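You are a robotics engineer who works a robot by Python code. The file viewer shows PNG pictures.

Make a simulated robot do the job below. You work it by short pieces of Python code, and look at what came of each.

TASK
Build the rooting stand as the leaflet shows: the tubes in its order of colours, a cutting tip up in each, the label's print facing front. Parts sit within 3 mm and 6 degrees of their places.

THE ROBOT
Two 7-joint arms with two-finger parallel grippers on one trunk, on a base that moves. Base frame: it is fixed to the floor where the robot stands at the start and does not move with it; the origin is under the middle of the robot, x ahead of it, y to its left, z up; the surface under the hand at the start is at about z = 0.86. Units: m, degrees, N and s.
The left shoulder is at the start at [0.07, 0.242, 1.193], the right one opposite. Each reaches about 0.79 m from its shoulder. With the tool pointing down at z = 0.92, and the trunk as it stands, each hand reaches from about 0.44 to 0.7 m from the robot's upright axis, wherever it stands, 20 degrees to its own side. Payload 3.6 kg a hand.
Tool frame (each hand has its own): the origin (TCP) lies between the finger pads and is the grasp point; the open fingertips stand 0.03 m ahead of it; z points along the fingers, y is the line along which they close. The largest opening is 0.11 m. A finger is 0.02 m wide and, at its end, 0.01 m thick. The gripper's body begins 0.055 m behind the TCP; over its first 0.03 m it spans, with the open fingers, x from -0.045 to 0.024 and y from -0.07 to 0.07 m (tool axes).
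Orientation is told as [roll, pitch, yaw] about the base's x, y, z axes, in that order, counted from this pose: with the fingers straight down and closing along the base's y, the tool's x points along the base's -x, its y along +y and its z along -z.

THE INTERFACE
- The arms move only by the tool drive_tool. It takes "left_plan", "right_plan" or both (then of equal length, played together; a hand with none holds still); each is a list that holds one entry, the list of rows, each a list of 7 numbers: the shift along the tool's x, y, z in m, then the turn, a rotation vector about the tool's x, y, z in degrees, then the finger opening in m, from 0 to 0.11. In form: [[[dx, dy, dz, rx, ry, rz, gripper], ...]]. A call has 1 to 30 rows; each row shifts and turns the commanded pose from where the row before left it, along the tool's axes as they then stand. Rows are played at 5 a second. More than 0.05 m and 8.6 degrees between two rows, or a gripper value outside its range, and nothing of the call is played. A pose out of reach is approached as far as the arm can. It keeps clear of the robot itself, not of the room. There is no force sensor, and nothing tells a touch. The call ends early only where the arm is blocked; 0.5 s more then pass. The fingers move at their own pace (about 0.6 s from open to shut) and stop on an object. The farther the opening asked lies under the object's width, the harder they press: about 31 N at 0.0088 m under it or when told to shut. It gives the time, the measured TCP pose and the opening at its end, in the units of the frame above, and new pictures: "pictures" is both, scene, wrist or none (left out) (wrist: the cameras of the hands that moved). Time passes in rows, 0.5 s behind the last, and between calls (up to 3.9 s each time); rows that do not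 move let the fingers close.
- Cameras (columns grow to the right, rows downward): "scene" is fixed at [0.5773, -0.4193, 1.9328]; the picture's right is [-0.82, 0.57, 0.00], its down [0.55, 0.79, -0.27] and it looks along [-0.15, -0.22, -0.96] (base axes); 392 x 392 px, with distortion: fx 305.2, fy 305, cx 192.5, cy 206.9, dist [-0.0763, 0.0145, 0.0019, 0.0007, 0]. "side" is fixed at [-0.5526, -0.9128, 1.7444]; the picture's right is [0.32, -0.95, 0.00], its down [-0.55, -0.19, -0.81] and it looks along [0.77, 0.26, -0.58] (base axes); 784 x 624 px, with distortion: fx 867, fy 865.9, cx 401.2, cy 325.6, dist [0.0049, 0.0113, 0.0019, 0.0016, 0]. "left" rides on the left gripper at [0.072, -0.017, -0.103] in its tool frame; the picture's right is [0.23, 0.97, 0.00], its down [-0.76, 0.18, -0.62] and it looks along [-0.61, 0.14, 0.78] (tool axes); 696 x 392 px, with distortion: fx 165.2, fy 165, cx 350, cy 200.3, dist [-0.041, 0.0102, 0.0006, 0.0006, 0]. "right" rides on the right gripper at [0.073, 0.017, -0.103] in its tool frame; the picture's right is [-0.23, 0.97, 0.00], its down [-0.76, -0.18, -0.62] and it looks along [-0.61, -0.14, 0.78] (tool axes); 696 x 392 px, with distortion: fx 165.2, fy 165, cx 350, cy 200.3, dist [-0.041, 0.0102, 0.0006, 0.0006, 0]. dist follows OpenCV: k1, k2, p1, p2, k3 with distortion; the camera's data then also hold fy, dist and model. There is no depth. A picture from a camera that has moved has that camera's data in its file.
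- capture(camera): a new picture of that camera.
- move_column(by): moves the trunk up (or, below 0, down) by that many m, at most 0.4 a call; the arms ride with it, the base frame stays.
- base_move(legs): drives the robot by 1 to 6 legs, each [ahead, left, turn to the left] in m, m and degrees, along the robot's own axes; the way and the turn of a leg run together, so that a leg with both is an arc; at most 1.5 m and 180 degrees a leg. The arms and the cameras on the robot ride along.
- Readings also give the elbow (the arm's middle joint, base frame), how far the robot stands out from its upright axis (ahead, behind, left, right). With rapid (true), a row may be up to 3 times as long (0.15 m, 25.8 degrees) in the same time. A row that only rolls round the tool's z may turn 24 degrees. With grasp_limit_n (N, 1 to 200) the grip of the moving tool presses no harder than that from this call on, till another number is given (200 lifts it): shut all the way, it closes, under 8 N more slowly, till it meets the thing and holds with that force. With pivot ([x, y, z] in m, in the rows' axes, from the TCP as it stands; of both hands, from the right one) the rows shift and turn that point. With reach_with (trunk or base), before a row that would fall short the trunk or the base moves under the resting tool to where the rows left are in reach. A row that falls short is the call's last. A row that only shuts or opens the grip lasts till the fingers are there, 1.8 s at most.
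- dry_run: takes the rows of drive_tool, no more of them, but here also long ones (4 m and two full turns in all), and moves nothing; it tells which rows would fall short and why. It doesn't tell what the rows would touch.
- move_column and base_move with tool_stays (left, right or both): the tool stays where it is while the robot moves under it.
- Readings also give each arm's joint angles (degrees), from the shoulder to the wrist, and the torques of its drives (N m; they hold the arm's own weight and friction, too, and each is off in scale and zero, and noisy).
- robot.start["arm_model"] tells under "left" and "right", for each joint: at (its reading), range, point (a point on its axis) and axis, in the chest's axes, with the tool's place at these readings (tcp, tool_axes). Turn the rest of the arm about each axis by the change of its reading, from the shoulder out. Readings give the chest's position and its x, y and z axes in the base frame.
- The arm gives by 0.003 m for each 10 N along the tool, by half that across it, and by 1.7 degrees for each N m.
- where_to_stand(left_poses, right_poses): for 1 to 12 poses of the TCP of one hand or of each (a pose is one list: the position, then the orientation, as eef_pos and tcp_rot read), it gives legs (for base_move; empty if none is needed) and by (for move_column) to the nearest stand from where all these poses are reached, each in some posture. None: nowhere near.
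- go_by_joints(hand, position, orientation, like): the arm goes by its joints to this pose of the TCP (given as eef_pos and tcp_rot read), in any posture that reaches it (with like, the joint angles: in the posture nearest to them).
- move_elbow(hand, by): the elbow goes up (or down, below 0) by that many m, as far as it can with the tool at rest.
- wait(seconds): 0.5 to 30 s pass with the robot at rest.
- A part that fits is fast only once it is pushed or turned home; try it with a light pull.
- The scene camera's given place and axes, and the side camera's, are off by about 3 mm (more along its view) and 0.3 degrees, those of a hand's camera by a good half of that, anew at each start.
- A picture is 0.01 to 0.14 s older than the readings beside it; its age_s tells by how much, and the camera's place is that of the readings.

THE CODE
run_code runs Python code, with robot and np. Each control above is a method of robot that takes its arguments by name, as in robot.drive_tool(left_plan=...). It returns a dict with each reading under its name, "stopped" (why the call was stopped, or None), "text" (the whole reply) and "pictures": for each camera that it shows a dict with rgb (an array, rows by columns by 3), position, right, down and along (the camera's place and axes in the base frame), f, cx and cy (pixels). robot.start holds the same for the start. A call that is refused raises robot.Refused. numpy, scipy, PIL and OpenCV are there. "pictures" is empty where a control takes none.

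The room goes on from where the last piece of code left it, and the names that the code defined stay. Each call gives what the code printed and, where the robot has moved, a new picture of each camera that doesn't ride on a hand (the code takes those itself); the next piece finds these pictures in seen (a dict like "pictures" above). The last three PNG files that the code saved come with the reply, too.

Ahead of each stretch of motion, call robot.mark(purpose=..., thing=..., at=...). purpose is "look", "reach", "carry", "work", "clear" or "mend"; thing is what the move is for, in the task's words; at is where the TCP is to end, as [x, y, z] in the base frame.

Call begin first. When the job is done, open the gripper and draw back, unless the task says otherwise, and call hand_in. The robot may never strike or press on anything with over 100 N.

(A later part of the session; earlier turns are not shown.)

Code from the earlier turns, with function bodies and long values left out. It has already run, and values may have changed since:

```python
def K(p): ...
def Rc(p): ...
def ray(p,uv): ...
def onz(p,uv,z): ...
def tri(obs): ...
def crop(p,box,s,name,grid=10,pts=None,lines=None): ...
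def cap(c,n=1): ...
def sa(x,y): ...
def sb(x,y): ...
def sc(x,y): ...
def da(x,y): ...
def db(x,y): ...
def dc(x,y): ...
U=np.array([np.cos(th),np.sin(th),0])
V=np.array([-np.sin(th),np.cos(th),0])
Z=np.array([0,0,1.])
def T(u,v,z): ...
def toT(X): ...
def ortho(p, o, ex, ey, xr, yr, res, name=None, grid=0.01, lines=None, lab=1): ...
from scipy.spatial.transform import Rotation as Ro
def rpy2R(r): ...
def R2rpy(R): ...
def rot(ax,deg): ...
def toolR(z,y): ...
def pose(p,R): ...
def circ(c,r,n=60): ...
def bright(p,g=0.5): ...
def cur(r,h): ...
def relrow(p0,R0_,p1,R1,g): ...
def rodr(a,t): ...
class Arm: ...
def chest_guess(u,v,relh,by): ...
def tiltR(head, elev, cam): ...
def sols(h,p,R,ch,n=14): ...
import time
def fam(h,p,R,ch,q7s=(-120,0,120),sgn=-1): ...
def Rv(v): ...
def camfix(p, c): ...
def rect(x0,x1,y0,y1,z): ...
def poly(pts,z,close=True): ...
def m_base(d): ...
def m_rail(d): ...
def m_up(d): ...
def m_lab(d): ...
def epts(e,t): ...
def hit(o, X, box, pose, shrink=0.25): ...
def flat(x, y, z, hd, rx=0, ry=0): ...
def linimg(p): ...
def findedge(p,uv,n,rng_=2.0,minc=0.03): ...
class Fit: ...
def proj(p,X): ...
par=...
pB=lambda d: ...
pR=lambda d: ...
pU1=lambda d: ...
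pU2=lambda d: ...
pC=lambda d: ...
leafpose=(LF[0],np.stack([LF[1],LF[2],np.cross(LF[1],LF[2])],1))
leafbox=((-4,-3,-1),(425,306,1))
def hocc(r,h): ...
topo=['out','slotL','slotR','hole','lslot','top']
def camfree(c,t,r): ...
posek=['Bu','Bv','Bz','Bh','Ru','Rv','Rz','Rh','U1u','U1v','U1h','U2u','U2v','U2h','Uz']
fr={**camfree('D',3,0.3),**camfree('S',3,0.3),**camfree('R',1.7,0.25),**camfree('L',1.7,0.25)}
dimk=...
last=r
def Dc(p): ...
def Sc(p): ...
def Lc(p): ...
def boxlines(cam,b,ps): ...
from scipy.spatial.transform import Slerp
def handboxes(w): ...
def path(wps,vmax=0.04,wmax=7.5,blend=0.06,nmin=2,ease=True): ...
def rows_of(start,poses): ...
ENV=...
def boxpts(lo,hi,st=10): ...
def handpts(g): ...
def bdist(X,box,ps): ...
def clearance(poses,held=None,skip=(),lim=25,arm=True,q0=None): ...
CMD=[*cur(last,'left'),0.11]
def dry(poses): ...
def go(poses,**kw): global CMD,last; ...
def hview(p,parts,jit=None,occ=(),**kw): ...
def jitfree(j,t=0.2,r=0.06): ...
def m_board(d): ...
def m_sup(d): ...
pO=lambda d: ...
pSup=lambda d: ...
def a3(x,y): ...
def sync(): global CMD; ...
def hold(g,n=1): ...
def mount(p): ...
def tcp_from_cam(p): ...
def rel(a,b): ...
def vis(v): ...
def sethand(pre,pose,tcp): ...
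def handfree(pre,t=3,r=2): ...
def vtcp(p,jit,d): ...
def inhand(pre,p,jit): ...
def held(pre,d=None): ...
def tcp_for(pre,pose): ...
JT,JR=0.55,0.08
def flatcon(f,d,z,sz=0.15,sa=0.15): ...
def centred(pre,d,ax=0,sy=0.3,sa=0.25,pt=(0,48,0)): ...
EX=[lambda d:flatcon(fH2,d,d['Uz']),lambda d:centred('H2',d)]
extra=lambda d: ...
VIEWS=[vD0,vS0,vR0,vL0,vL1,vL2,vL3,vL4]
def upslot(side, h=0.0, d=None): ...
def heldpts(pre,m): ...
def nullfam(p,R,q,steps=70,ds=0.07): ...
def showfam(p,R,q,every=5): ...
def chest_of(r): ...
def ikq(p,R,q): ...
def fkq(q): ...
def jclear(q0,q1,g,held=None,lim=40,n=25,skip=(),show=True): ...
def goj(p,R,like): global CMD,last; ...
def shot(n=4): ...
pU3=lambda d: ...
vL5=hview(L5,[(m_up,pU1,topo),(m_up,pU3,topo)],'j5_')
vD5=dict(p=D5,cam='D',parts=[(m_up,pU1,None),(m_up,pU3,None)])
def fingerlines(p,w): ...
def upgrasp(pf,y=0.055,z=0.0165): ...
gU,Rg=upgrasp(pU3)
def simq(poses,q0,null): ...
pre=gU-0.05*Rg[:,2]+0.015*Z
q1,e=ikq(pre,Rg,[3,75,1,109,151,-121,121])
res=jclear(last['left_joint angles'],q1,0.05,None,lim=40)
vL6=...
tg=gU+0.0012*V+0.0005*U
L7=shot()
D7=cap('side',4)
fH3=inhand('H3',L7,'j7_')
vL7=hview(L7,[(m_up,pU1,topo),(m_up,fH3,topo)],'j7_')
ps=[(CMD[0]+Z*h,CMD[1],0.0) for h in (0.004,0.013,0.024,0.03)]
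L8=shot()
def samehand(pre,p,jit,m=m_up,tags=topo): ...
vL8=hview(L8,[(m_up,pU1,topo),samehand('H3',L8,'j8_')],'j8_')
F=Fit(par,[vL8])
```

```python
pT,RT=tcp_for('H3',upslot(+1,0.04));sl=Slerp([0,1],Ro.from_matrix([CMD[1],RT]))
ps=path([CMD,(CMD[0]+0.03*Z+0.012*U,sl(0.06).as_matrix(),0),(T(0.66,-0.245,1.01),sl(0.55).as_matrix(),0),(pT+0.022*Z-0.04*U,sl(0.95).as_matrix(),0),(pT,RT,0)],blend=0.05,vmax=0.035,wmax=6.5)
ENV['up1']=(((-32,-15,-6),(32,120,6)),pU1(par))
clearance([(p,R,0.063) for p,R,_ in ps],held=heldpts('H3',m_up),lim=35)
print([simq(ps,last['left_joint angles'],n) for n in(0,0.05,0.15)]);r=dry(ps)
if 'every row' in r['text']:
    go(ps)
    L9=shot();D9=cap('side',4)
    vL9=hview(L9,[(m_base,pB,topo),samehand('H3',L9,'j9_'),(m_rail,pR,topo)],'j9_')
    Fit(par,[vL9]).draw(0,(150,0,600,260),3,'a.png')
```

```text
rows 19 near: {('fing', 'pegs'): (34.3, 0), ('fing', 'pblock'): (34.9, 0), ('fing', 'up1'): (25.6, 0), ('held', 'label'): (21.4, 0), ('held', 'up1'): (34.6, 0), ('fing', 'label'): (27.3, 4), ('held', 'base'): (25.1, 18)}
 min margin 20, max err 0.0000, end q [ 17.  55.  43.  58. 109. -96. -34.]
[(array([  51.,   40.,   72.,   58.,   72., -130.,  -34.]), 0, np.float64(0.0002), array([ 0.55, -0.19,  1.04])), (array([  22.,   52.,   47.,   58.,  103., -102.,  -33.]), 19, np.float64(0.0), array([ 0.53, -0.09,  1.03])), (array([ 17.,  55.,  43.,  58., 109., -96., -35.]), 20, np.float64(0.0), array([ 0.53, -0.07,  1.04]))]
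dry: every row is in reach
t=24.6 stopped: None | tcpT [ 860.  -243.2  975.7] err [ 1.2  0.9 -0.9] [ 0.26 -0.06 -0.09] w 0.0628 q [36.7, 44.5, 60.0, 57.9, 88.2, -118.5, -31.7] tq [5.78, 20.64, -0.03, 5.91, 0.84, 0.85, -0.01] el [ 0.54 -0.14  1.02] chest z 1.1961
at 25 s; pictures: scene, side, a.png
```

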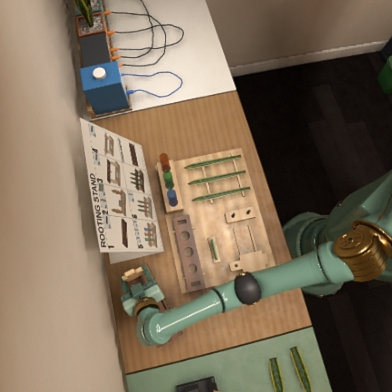

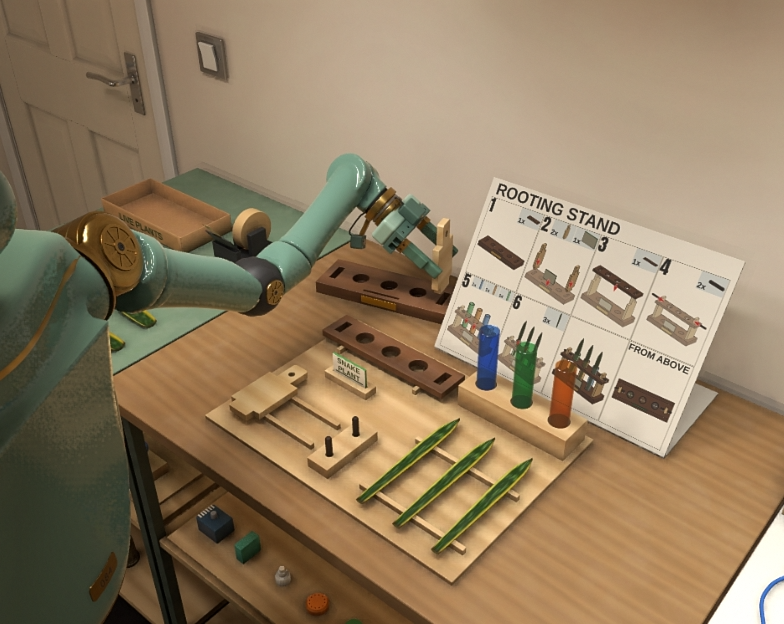

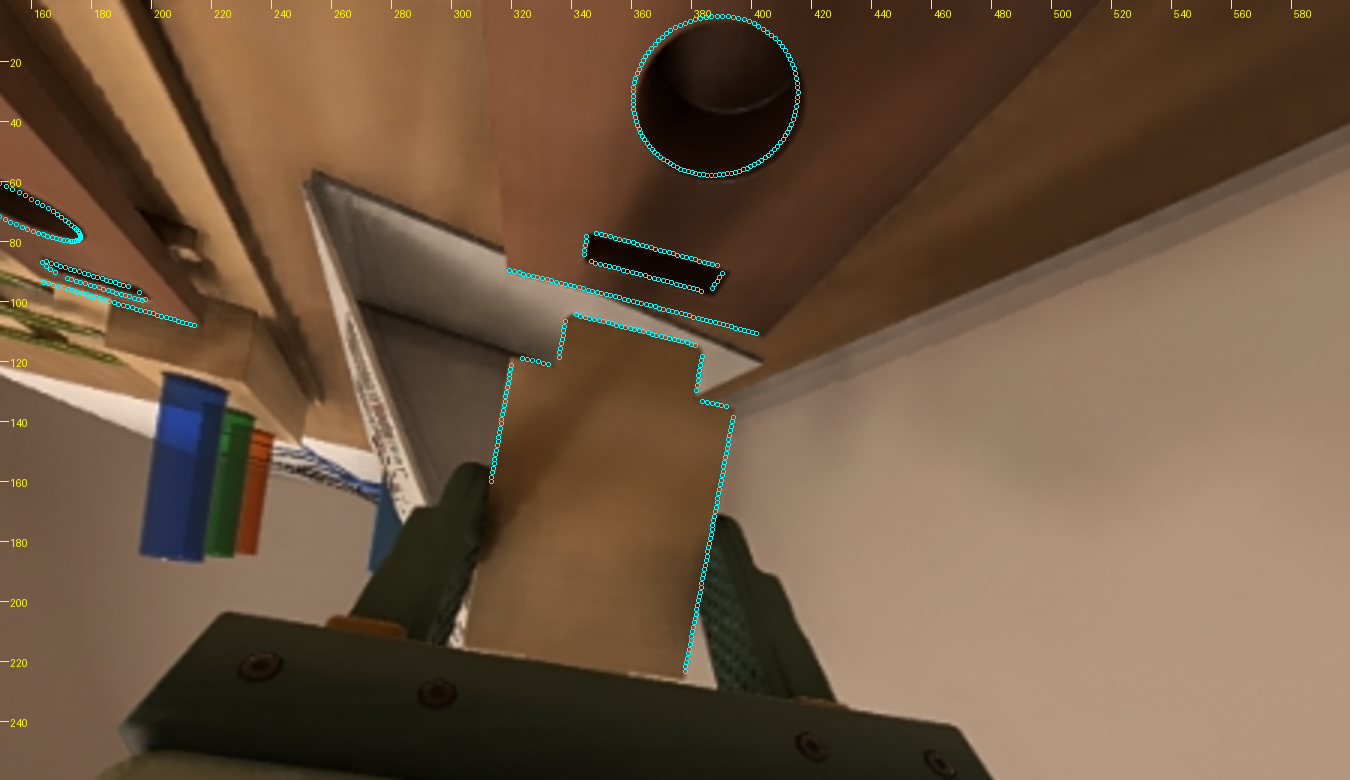

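```python
vL9=hview(L9,[(m_base,pB,topo),samehand('H3',L9,'j9_'),(m_rail,pR,topo)],'j9_',minc=0.02,gfull=0.07)
def hb(p): return [(b,p['ctcp']) for b in handboxes(p['w'])]+[(((-48,-25,-110),(-24,25,-53)),p['ctcp']),(((60,-40,-135),(105,5,-88)),p['ctcp'])]
vD9=dict(p=D9,cam='D',parts=[samehand('H3',L9,'j9_',tags=None)],occ=hb(L9)+[(leafbox,leafpose)])
for j in('j5_','j6_','j7_','j8_','j9_'):fr.update(jitfree(j,JT,JR))
fr.update(handfree('H3'));fr.update({k:(None,5) for k in['U3u','U3v','U3h']})
pU3=lambda d:flat(d['U3u'],d['U3v'],d['Uz'],d['U3h'])
for v in(vL5,vD5,vL6):v['parts'][1]=(m_up,pU3,v['parts'][1][2])
EX+=[lambda d:flatcon(fH3,d,d['Uz']),lambda d:centred('H3',d)]
VIEWS+=[vL5,vL6,vL7,vL8,vL9,vD9]
F0=Fit(par,VIEWS);t=time.time();F0.run(fr,ranges=(2,1.5),extra=extra);print(time.time()-t)
def offs(f,target,pt=(0,-15,0),d=None):
    d=d or par;p,R=f(d);tp,tR=target;pt=np.array(pt)*1e-3;B=pB(d)[1]
    return B.T@((p+R@pt)-(tp+tR@pt))*1e3,B.T@np.degrees(Ro.from_matrix(R@tR.T).as_rotvec())
print('offset (right, back, up), turn',offs(inhand('H3',L9,'j9_'),upslot(1,0)))
F0.draw(len(VIEWS)-2,(290,0,430,150),9,'a.png',g=0.7);F0.draw(len(VIEWS)-1,(390,200,480,320),10,'b.png')
crop(bright(L9,0.6),(310,60,410,140),12,'c.png')
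```

```text
D0=0.46(1.24) D1=-0.76(1.12) D2=1.29(1.15) D3=0.22(0.04) D4=-0.07(0.05) D5=0.19(0.04) S0=-0.86(2.54) S1=1.33(2.51) S2=-0.26(1.30) S3=-0.15(0.14) S4=0.07(0.14) S5=0.09(0.07) R0=-2.02(1.01) R1=0.38(1.07) R2=-0.14(0.52) R3=0.18(0.12) R4=-0.01(0.11) R5=-0.08(0.09) L0=0.89(0.22) L1=0.29(0.43) L2=-1.42(0.41) L3=-0.23(0.05) L4=0.00(0.04) L5=0.31(0.05) Bu=834.87(0.48) Bv=-156.57(0.44) Bz=882.27(0.48) Bh=15.87(0.08) Ru=678.37(0.43) Rv=-298.65(0.34) Rz=888.36(0.46) Rh=-0.17(0.07) U1u=434.24(0.37) U1v=-218.05(0.27) U1h=-0.16(0.06) U2u=434.05(0.38) U2v=-307.98(0.27) U2h=-0.18(0.06) Uz=882.82(0.46) bL=259.66(0.36) bW=90.39(0.31) bH=22.87(0.23) sw=13.02(0.14) sl=41.10(0.21) hp=57.92(0.08) hr=15.84(0.05) ll=71.00(1.50) lw=6.18(0.30) lb=-33.61(0.18) rL=259.31(0.28) rW=59.66(0.19) rsw=12.96(0.14) rsl=30.47(0.27) rhr=15.60(0.05) uw=63.63(0.07) uh=79.58(0.09) ut=11.39(0.11) tw=39.29(0.07) tl=14.91(0.05) vw=29.52(0.08) vl=39.82(0.12) ph=17.81(0.09) pr=5.27(0.05) sa=108.00(0.10) j1_0=-0.48(0.42) j1_1=-0.32(0.43) j1_2=0.33(0.42) j1_3=-0.07(0.05) j1_4=-0.05(0.04) j1_5=-0.08(0.04) j0_0=0.13(0.37) j0_1=-0.24(0.43) j0_2=0.35(0.41) j0_3=-0.02(0.05) j0_4=0.05(0.05) j0_5=0.05(0.05) j2_0=0.26(0.29) j2_1=0.63(0.31) j2_2=0.04(0.26) j2_3=-0.01(0.07) j2_4=-0.06(0.07) j2_5=0.05(0.05) j3_0=-0.13(0.25) j3_1=-0.18(0.28) j3_2=-0.86(0.25) j3_3=0.05(0.07) j3_4=-0.03(0.06) j3_5=0.03(0.05) j4_0=-0.44(0.27) j4_1=0.55(0.30) j4_2=-0.51(0.26) j4_3=0.02(0.07) j4_4=-0.06(0.06) j4_5=0.06(0.07) H2x=36.59(0.34) H2y=-0.14(0.20) H2z=47.96(0.50) H2a=0.08(0.12) H2b=-0.02(0.15) H2c=-0.12(0.10) j5_0=0.14(0.32) j5_1=-0.03(0.33) j5_2=0.10(0.28) j5_3=0.01(0.07) j5_4=0.04(0.07) j5_5=0.01(0.06) j6_0=0.39(0.30) j6_1=-0.02(0.31) j6_2=-0.09(0.27) j6_3=0.01(0.07) j6_4=-0.03(0.07) j6_5=-0.00(0.06) j7_0=-0.31(0.26) j7_1=0.31(0.29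) j7_2=-0.21(0.25) j7_3=-0.04(0.06) j7_4=0.06(0.06) j7_5=0.03(0.06) j8_0=0.36(0.29) j8_1=-0.69(0.32) j8_2=0.78(0.33) j8_3=0.07(0.07) j8_4=-0.03(0.07) j8_5=0.00(0.07) j9_0=-0.20(0.47) j9_1=0.02(0.41) j9_2=-0.13(0.45) j9_3=-0.02(0.05) j9_4=0.08(0.05) j9_5=-0.13(0.06) H3x=34.83(0.34) H3y=-0.21(0.20) H3z=44.50(0.49) H3a=0.10(0.11) H3b=0.08(0.09) H3c=0.08(0.08) U3u=442.47(0.39) U3v=-303.47(0.28) U3h=-2.46(0.08)
views: [(939, 0.1), (407, 0.19), (302, 0.11), (570, 0.08), (683, 0.14), (221, 0.13), (225, 0.1), (210, 0.1), (208, 0.09), (229, 0.14), (196, 0.08), (171, 0.11), (478, 0.13), (91, 0.13)]
25.806293487548828
offset (right, back, up), turn (array([-2.1544, -3.0288, 38.3291]), array([ 0.0738,  0.0721, -0.0395]))
at 25 s; pictures: a.png, b.png, c.png
```

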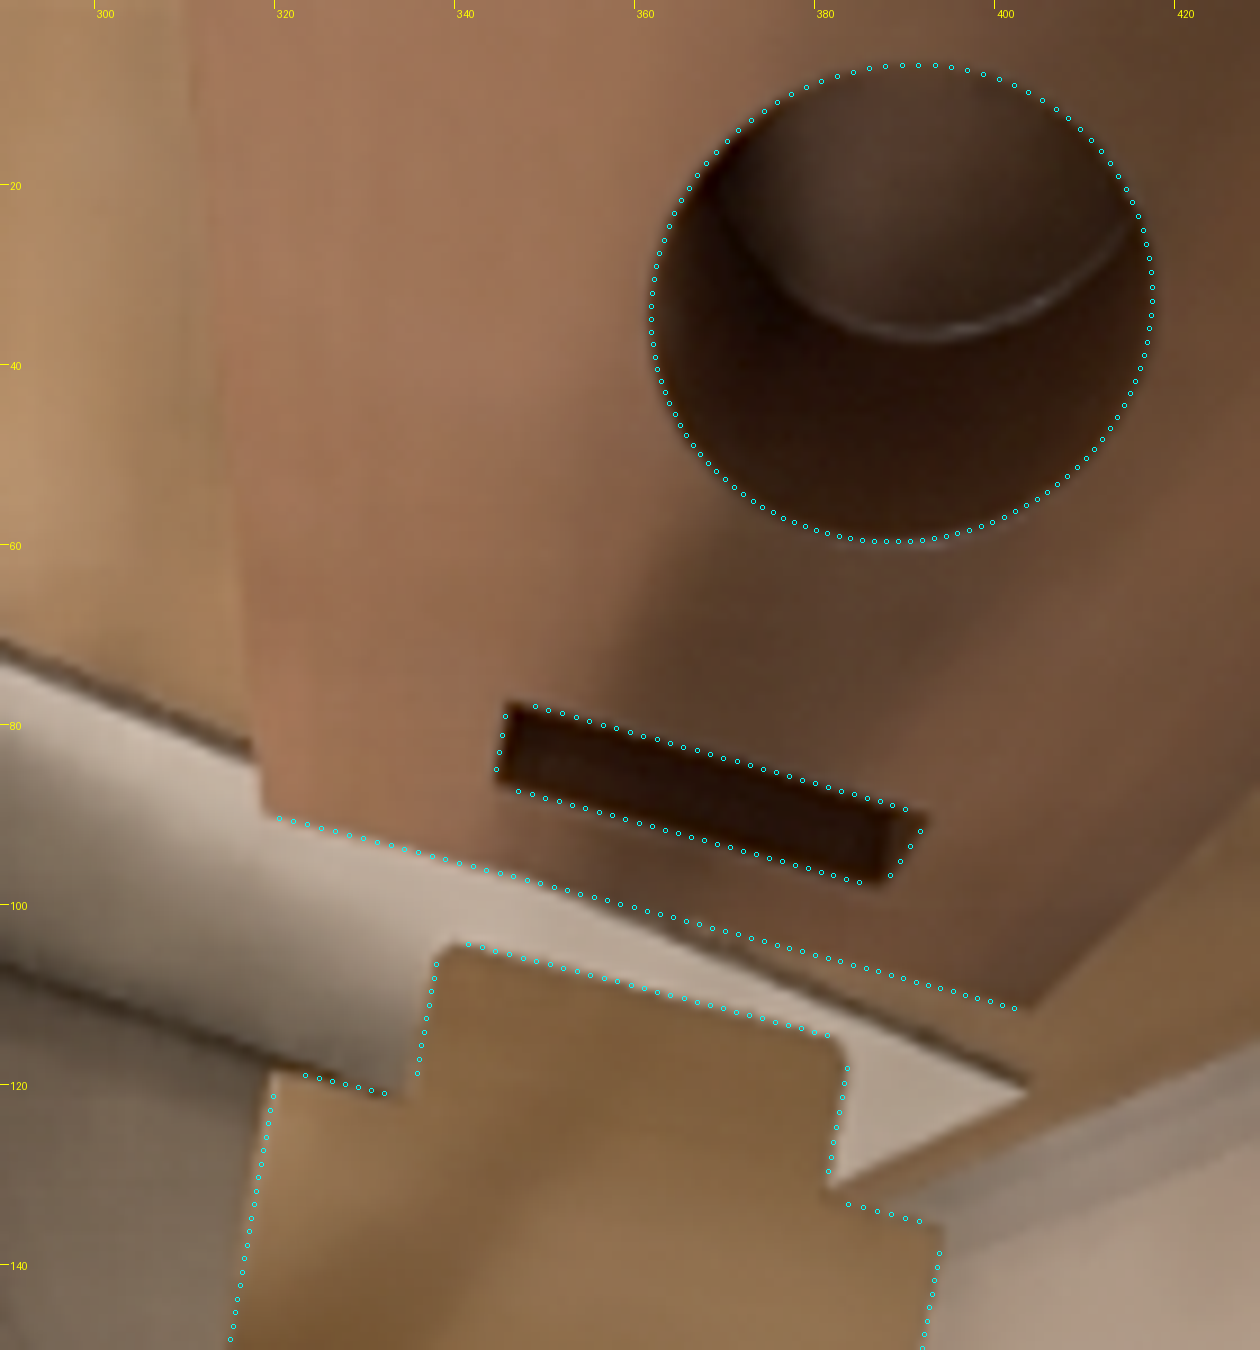

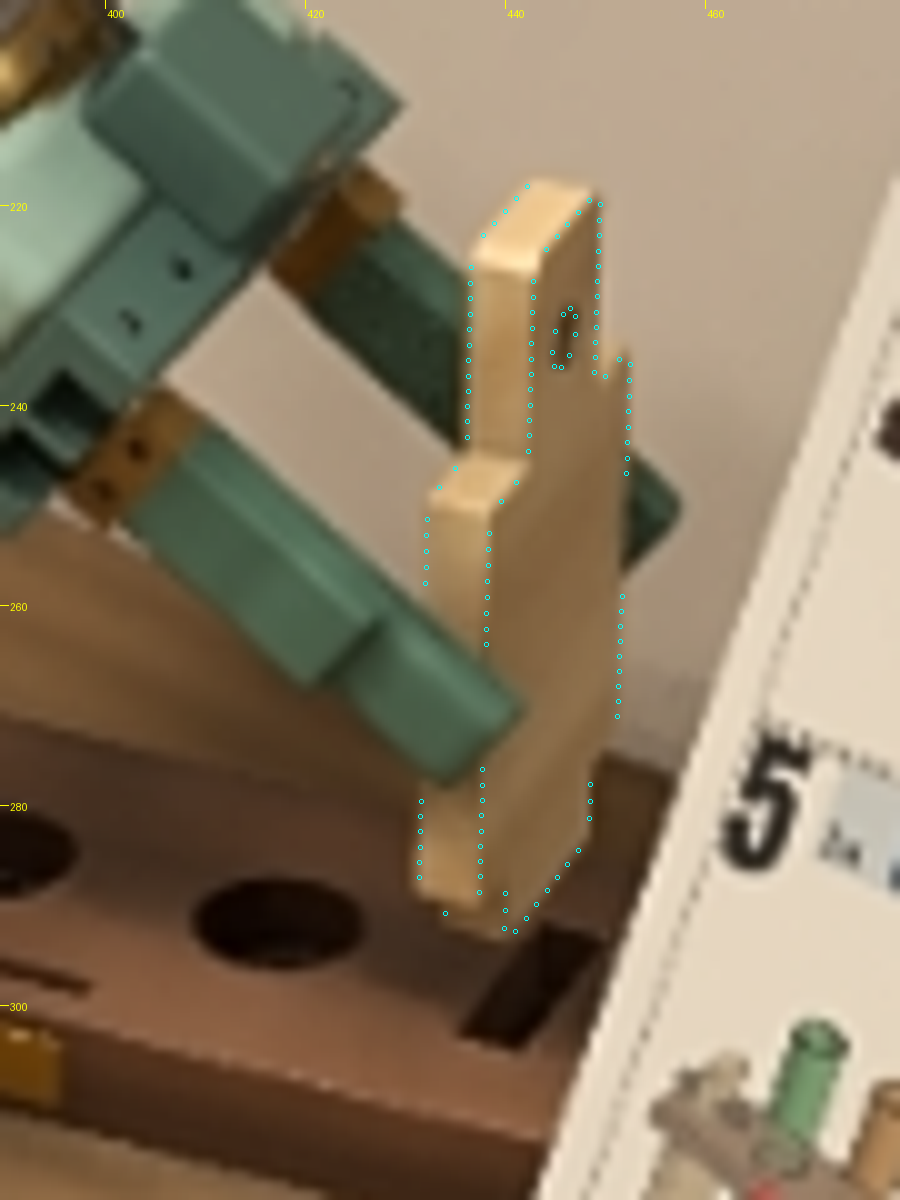

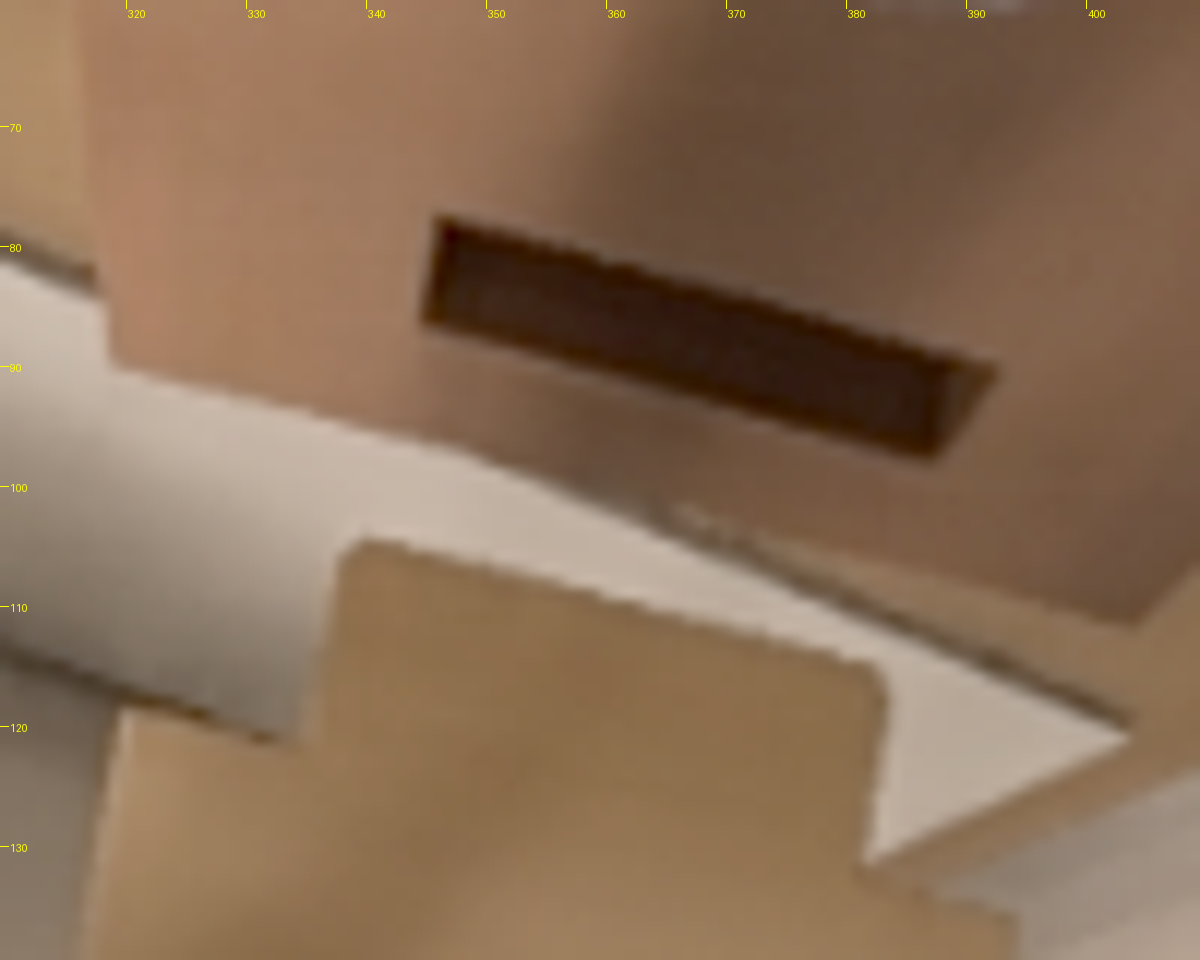

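```python
def sample(s,v,step=2.0):
    par=s.par;cam=s.cam(v,par);out=[];H,W=v['p']['rgb'].shape[:2]
    occ=list(v.get('occ',[]))
    for m,pf,tg in v['parts']: occ+=[(b,pf(par)) for b in m(par)[2]]
    for ip,(m,pf,tg) in enumerate(v['parts']):
        E,tags,_=m(par);p,R=pf(par)
        for ie,e in enumerate(E):
            if tg is not None and tags[ie] not in tg and ie not in tg:continue
            tf=np.linspace(0,1,161);X=p+epts(e,tf)@R.T*1e-3;c=(X-cam['position'])@cam['_R'].T
            okf=(c[:,2]>0.01)&(np.hypot(c[:,0],c[:,1])<2.6*c[:,2])
            if okf.sum()<3:continue
            uvf=proj(cam,X);dl=np.linalg.norm(np.diff(uvf,axis=0),axis=1)*(okf[1:]&okf[:-1]);cl=np.r_[0,np.cumsum(dl)];Lp=cl[-1]
            if e[0]=='l':
                if Lp<4.5:continue
                n_=max(1,int((Lp-3.6)/step)+1);t=np.interp(np.linspace(1.8,Lp-1.8,n_) if n_>1 else [Lp/2],cl+np.arange(161)*1e-9,tf)
                Lm=np.linalg.norm(np.array(e[1],float)-np.array(e[2]));mg=min(0.4,2.2/Lm);t=t[(t>=mg)&(t<=1-mg)]
                if len(t)==0:continue
            else:
                if Lp<6:continue
                t=np.interp(np.linspace(0.5,Lp-0.5,max(6,int(Lp/step))),cl+np.arange(161)*1e-9,tf)
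            X=p+epts(e,t)@R.T*1e-3;X2=p+epts(e,t+1e-3)@R.T*1e-3
            uv=proj(cam,X);tt=proj(cam,X2)-uv;tt/=np.linalg.norm(tt,axis=1,keepdims=True)+1e-12;n=np.c_[-tt[:,1],tt[:,0]]
            ok=(uv[:,0]>4)&(uv[:,0]<W-5)&(uv[:,1]>4)&(uv[:,1]<H-5)
            if not ok.any():continue
            for b,ps in occ: ok&=~hit(cam['position'],X,b,ps)
            if 'mask' in v: ok&=v['mask'](uv)
            if ok.any():out.append([ip,ie,t[ok],uv[ok],n[ok],tags[ie]])
    return out
Fit.sample=sample
def moveheld(f,target,gain=1.0,rotgain=1.0):
    # commanded pose that takes the held part from its measured pose to the target
    p,R=f(par);dR=Rv(Ro.from_matrix(target[1]@R.T).as_rotvec()*rotgain)
    return target[0]+dR@(CMD[0]-p),dR@CMD[1]
def line(p1,R1,g,fr_):
    sl_=Slerp([0,1],Ro.from_matrix([CMD[1],R1]));return [(CMD[0]+(p1-CMD[0])*s,sl_(s).as_matrix(),g) for s in fr_]
def descend(p1,R1,g,fz,fxy):
    d=p1-CMD[0];sl_=Slerp([0,1],Ro.from_matrix([CMD[1],R1]))
    return [(CMD[0]+d*np.array([b,b,a]),sl_(b).as_matrix(),g) for a,b in zip(fz,fxy)]
p1,R1=moveheld(inhand('H3',L9,'j9_'),upslot(1,0.018))
go(descend(p1,R1,0.0,(0.25,0.6,0.88,1),(0.45,0.9,1,1)))
L10=shot();D10=cap('side',4)
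vL10=hview(L10,[(m_base,pB,topo),samehand('H3',L10,'j10_'),(m_rail,pR,topo)],'j10_',minc=0.02,gfull=0.07)
vD10=dict(p=D10,cam='D',parts=[samehand('H3',L10,'j10_',tags=None)],occ=hb(L10)+[(leafbox,leafpose)])
F=Fit(par,[vL10,vD10]);F.run(jitfree('j10_',JT,JR),ranges=(2.5,1.5,1.2))
print('offset',offs(inhand('H3',L10,'j10_'),upslot(1,0)))
F.draw(0,(290,20,430,160),9,'a.png',g=0.7);crop(D10,(400,230,470,320),12,'b.png')
```

```text
t=25.9 stopped: None | tcpT [ 862.6 -244.6  956.1] err [ 0.3  0.7 -0.1] [ 0.14 -0.11 -0.01] w 0.0628 q [36.7, 44.5, 60.0, 53.7, 85.8, -114.5, -36.9] tq [5.88, 21.99, 0.22, 6.12, 0.88, 0.85, -0.01] el [ 0.54 -0.14  1.02] chest z 1.1961
j10_0=-1.30(0.11) j10_1=-0.35(0.08) j10_2=0.25(0.06) j10_3=-0.08(0.03) j10_4=0.05(0.03) j10_5=-0.08(0.02)
views: [(740, 0.17), (92, 0.1)]
offset (array([ 0.2693,  0.8627, 18.6736]), array([-0.0237,  0.0617, -0.0942]))
at 26 s; pictures: scene, side, a.png, b.png
```

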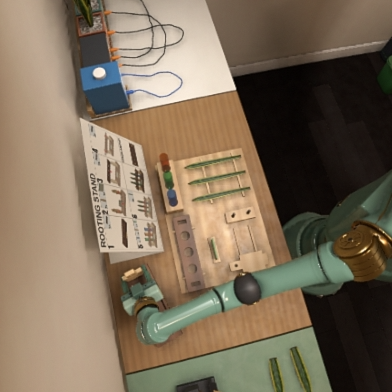

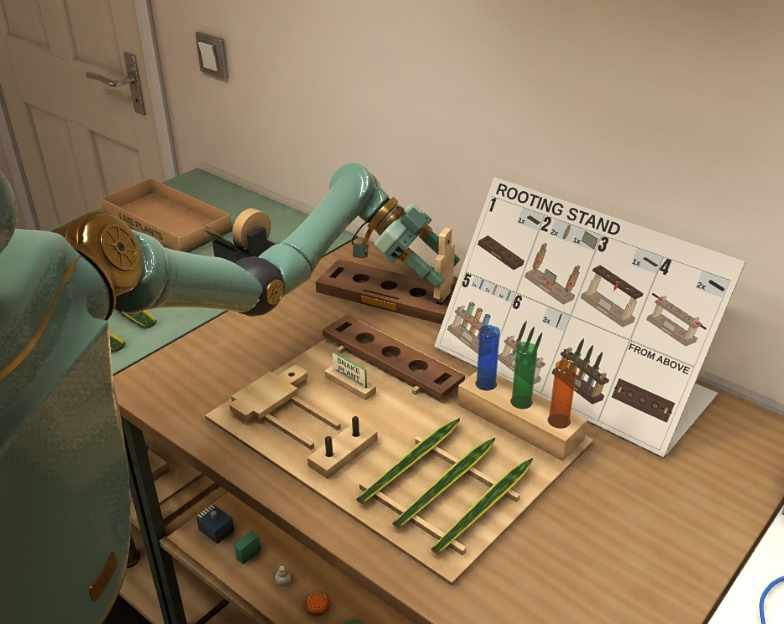

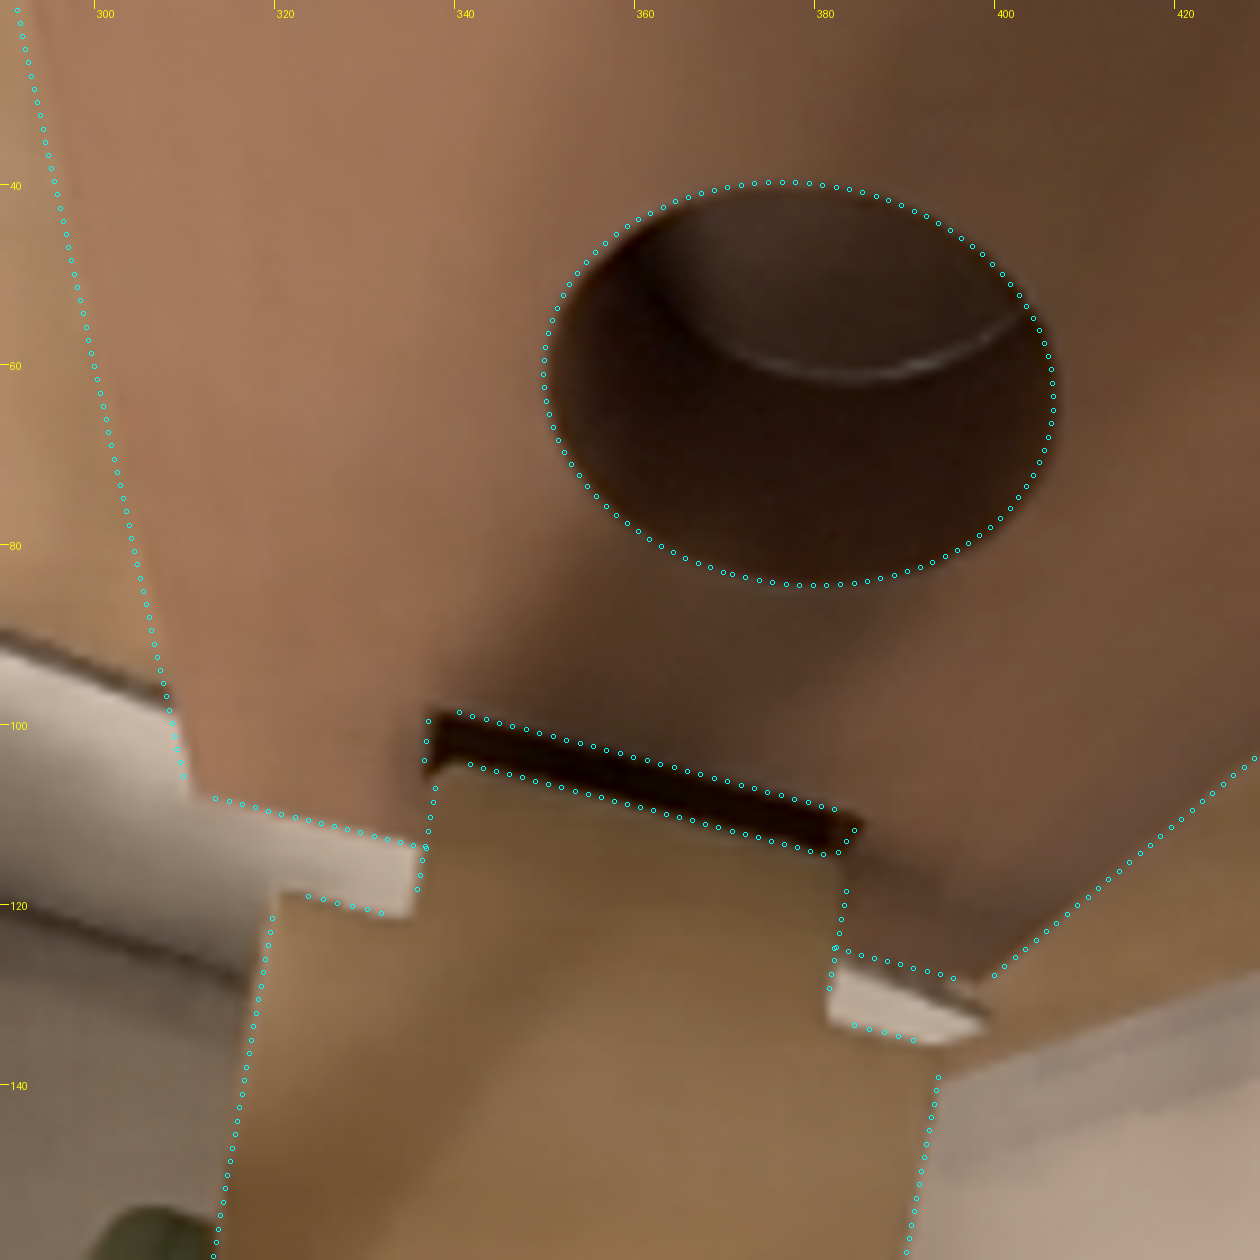

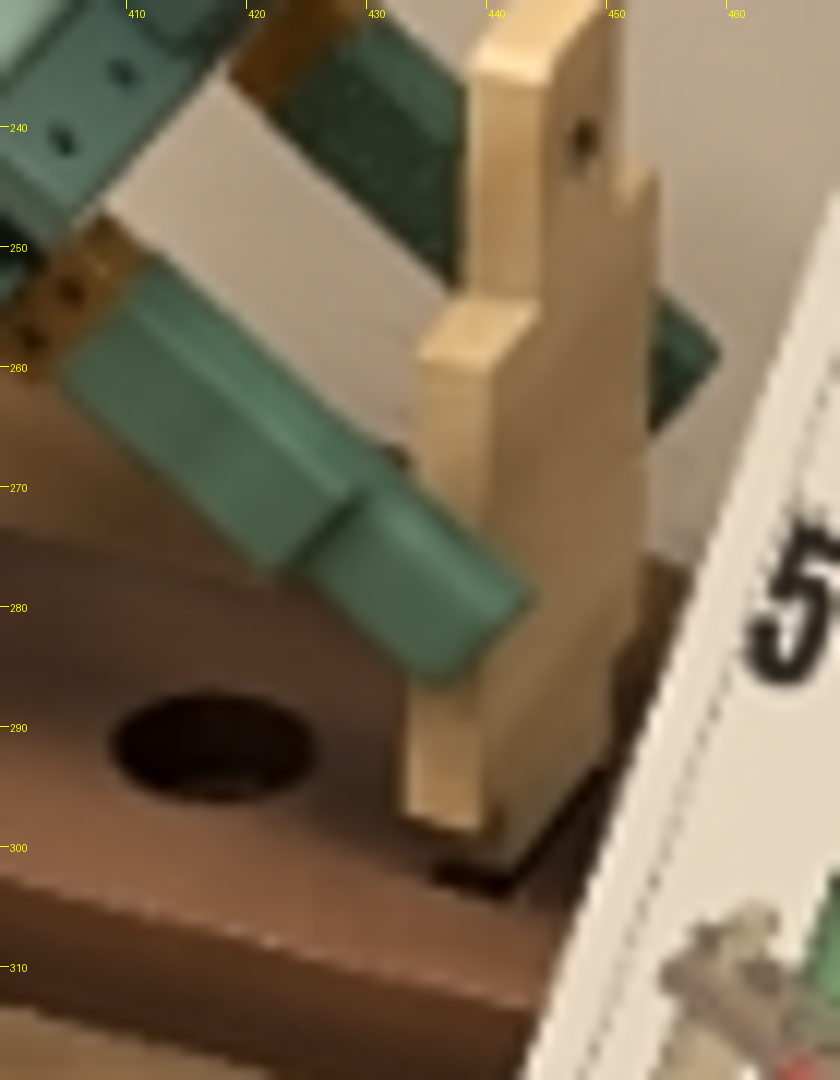

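```python
fr.update(jitfree('j10_',JT,JR));VIEWS+=[vL10,vD10]
F0=Fit(par,VIEWS);F0.run(fr,ranges=(1.5,1.3),extra=extra,show=False)
print({k:round(par[k],2) for k in dimk+posek+['L%d'%i for i in range(6)]+['H3'+k for k in 'xyzabc']})
print('views:',[(len(r),round(float(np.median(np.abs(r))),2)) for r in F0.res(par,True)])
def sdof(F,fn):
    y0=fn(par);J=[]
    for k in F.names:
        d=dict(par);d[k]+=0.01;J.append((fn(d)-y0)/0.01)
    J=np.array(J).T;return np.sqrt(np.diag(J@F.C@J.T))
print('offset9',offs(inhand('H3',L9,'j9_'),upslot(1,0)))
print('offset10',offs(inhand('H3',L10,'j10_'),upslot(1,0)),sdof(F0,lambda d:offs(inhand('H3',L10,'j10_'),upslot(1,0,d),d=d)[0]))
```

```text
{'bL': np.float64(259.86), 'bW': np.float64(89.63), 'bH': np.float64(23.23), 'sw': np.float64(12.98), 'sl': np.float64(41.37), 'hp': np.float64(57.96), 'hr': np.float64(15.86), 'll': np.float64(71.0), 'lw': np.float64(6.16), 'lb': np.float64(-33.71), 'rL': np.float64(259.43), 'rW': np.float64(59.36), 'rH': 11.5, 'rsw': np.float64(12.9), 'rsl': np.float64(30.75), 'rhr': np.float64(15.57), 'uw': np.float64(63.67), 'uh': np.float64(79.61), 'ut': np.float64(11.49), 'tw': np.float64(39.36), 'tl': np.float64(14.9), 'vw': np.float64(29.53), 'vl': np.float64(39.87), 'ph': np.float64(17.83), 'pr': np.float64(5.28), 'sa': np.float64(108.07), 'Bu': np.float64(835.44), 'Bv': np.float64(-156.22), 'Bz': np.float64(882.25), 'Bh': np.float64(15.91), 'Ru': np.float64(678.68), 'Rv': np.float64(-298.44), 'Rz': np.float64(888.38), 'Rh': np.float64(-0.15), 'U1u': np.float64(434.38), 'U1v': np.float64(-217.96), 'U1h': np.float64(-0.12), 'U2u': np.float64(434.25), 'U2v': np.float64(-307.92), 'U2h': np.float64(-0.15), 'Uz': np.float64(882.8), 'L0': np.float64(0.83), 'L1': np.float64(0.39), 'L2': np.float64(-1.51), 'L3':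 np.float64(-0.26), 'L4': np.float64(0.03), 'L5': np.float64(0.28), 'H3x': np.float64(34.72), 'H3y': np.float64(-0.23), 'H3z': np.float64(44.37), 'H3a': np.float64(0.13), 'H3b': np.float64(0.07), 'H3c': np.float64(0.06)}
views: [(944, 0.1), (410, 0.17), (303, 0.12), (547, 0.08), (628, 0.15), (204, 0.13), (210, 0.1), (191, 0.1), (211, 0.09), (215, 0.14), (180, 0.1), (159, 0.12), (688, 0.1), (90, 0.1), (747, 0.11), (92, 0.09)]
offset9 (array([-2.2692, -3.0996, 38.4382]), array([ 0.0478,  0.0887, -0.1196]))
offset10 (array([ 0.2073,  0.5285, 18.6966]), array([-0.054 ,  0.0754, -0.1434])) [0.137  0.0756 0.0886]
at 26 s; pictures: none, as the robot has not moved
```

```python
p1,R1=moveheld(inhand('H3',L10,'j10_'),upslot(1,0.0105))
go(descend(p1,R1,0.0,(0.3,0.65,1),(0.9,1,1)))
def track(pre,parts,name,m=m_up,free=None,extra=None,side=False,tags=topo,show=False,ranges=(2.5,1.5,1.2)):
    p=shot();j=name+'_';f=inhand(pre,p,j)
    v=hview(p,list(parts)+[(m,f,tags)],j,minc=0.02,gfull=0.07);vs=[v]
    if side:
        d=cap('side',4);vs.append(dict(p=d,cam='D',parts=[(m,f,None)],occ=hb(p)+[(leafbox,leafpose)]))
    F=Fit(par,vs);F.run({**jitfree(j,JT,JR),**(free or {})},ranges=ranges,extra=extra,show=show)
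    print('fit',[(len(r),round(float(np.median(np.abs(r))),2)) for r in F.res(par,True) if len(r)])
    return F,f,p
F,f,L11=track('H3',[(m_base,pB,topo),(m_rail,pR,topo)],'j11',side=True)
o=offs(f,upslot(1,0));print(o)
F.draw(0,(290,20,430,160),9,'a.png',g=0.7)
```

```text
t=26.8 stopped: None | tcpT [ 862.3 -245.   947.9] err [ 0.6  0.1 -0.1] [ 0.29 -0.01 -0.26] w 0.0628 q [36.3, 44.2, 60.2, 53.1, 85.2, -113.4, -38.2] tq [5.6, 20.85, 0.36, 6.21, 0.91, 0.96, 0.0] el [ 0.53 -0.14  1.02] chest z 1.1961
fit [(779, 0.1), (90, 0.1)]
(array([ 0.5655, -0.1109, 10.8546]), array([-0.0303,  0.1677, -0.1255]))
at 27 s; pictures: scene, side, a.png
```

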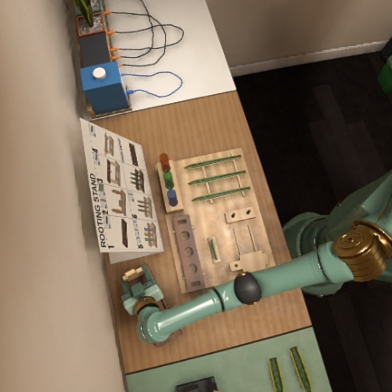

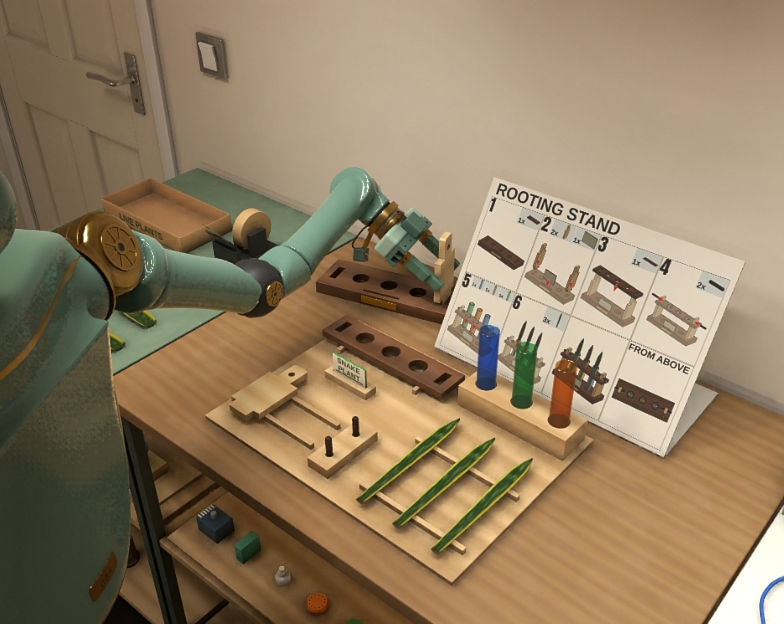

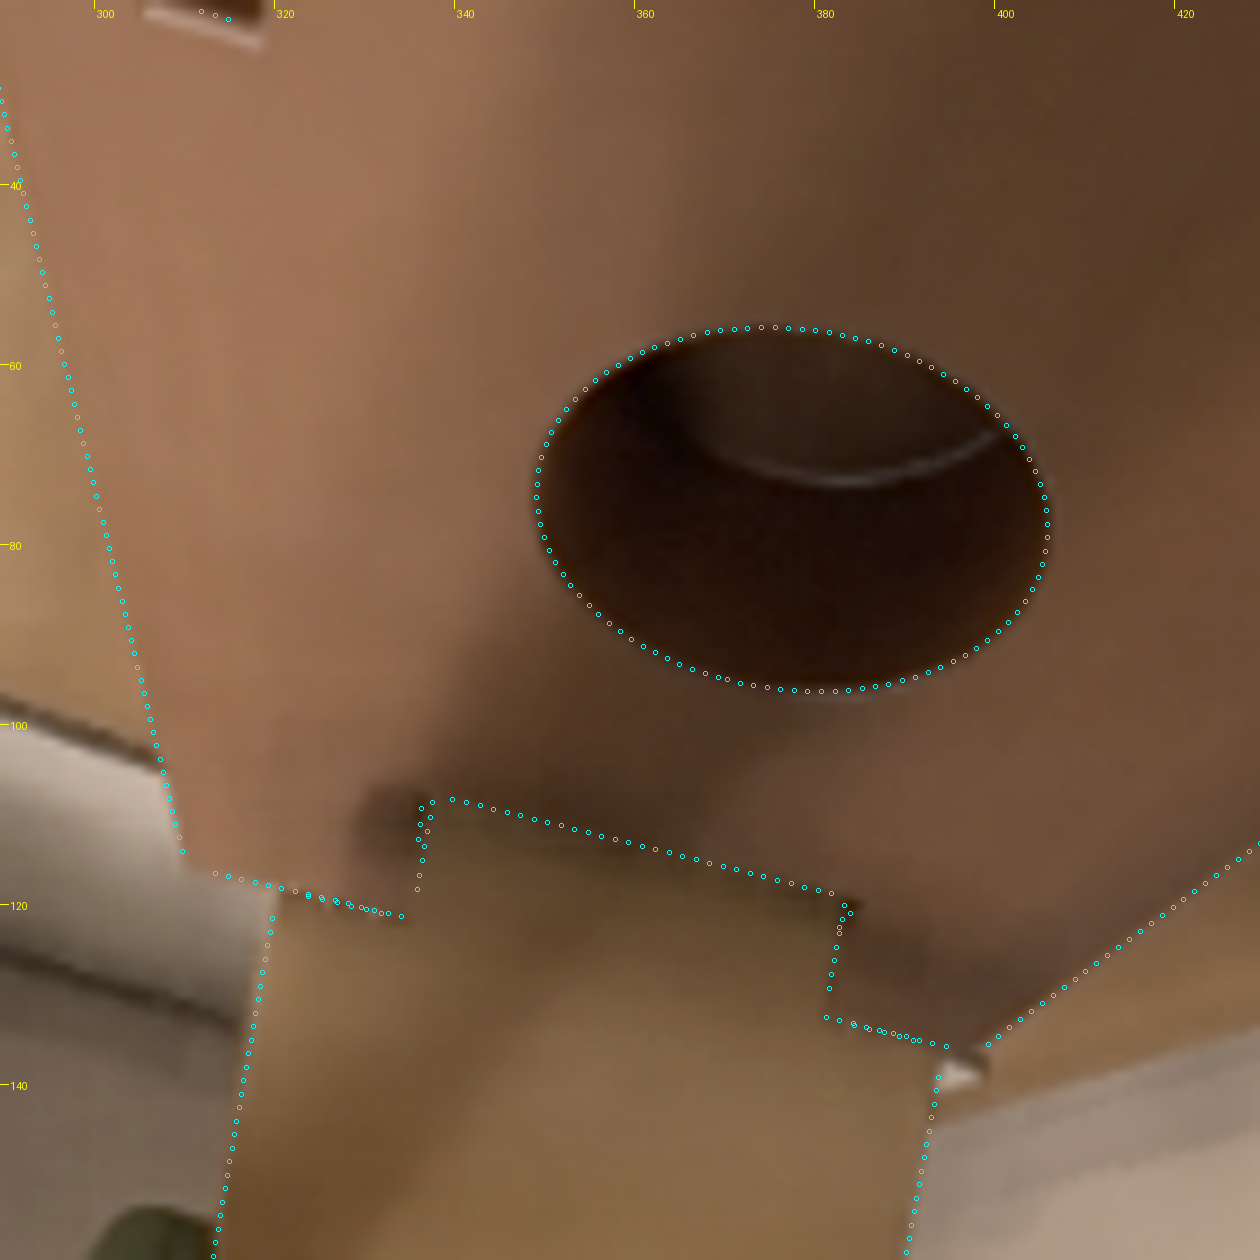

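```python
robot.mark(purpose='work',thing='first upright',at=list(tcp_for('H3',upslot(+1,0))[0]))
p1,R1=moveheld(f,upslot(1,-0.002))
go(descend(p1,R1,0.0,(0.3,0.62,0.87,1),(0.7,1,1,1)))
F,f,L12=track('H3',[(m_base,pB,topo),(m_rail,pR,topo)],'j12',side=True)
o=offs(f,upslot(1,0));print(o)
F.draw(0,(290,40,430,180),9,'a.png',g=0.7);crop(F.views[1]['p'],(400,230,470,320),12,'b.png')
```

```text
t=27.9 stopped: None | tcpT [ 861.9 -244.5  937.3] err [ 0.4 -0.1  2.2] [-0.23 -0.13  0.22] w 0.0628 q [35.5, 43.5, 61.2, 52.3, 84.6, -111.3, -40.5] tq [3.6, 17.35, 0.2, 5.15, -0.02, -0.28, 0.1] el [ 0.53 -0.14  1.01] chest z 1.1962
fit [(829, 0.11), (85, 0.14)]
(array([0.6163, 0.1009, 0.3469]), array([-0.0394, -0.6131,  0.4764]))
at 28 s; pictures: scene, side, a.png, b.png
```

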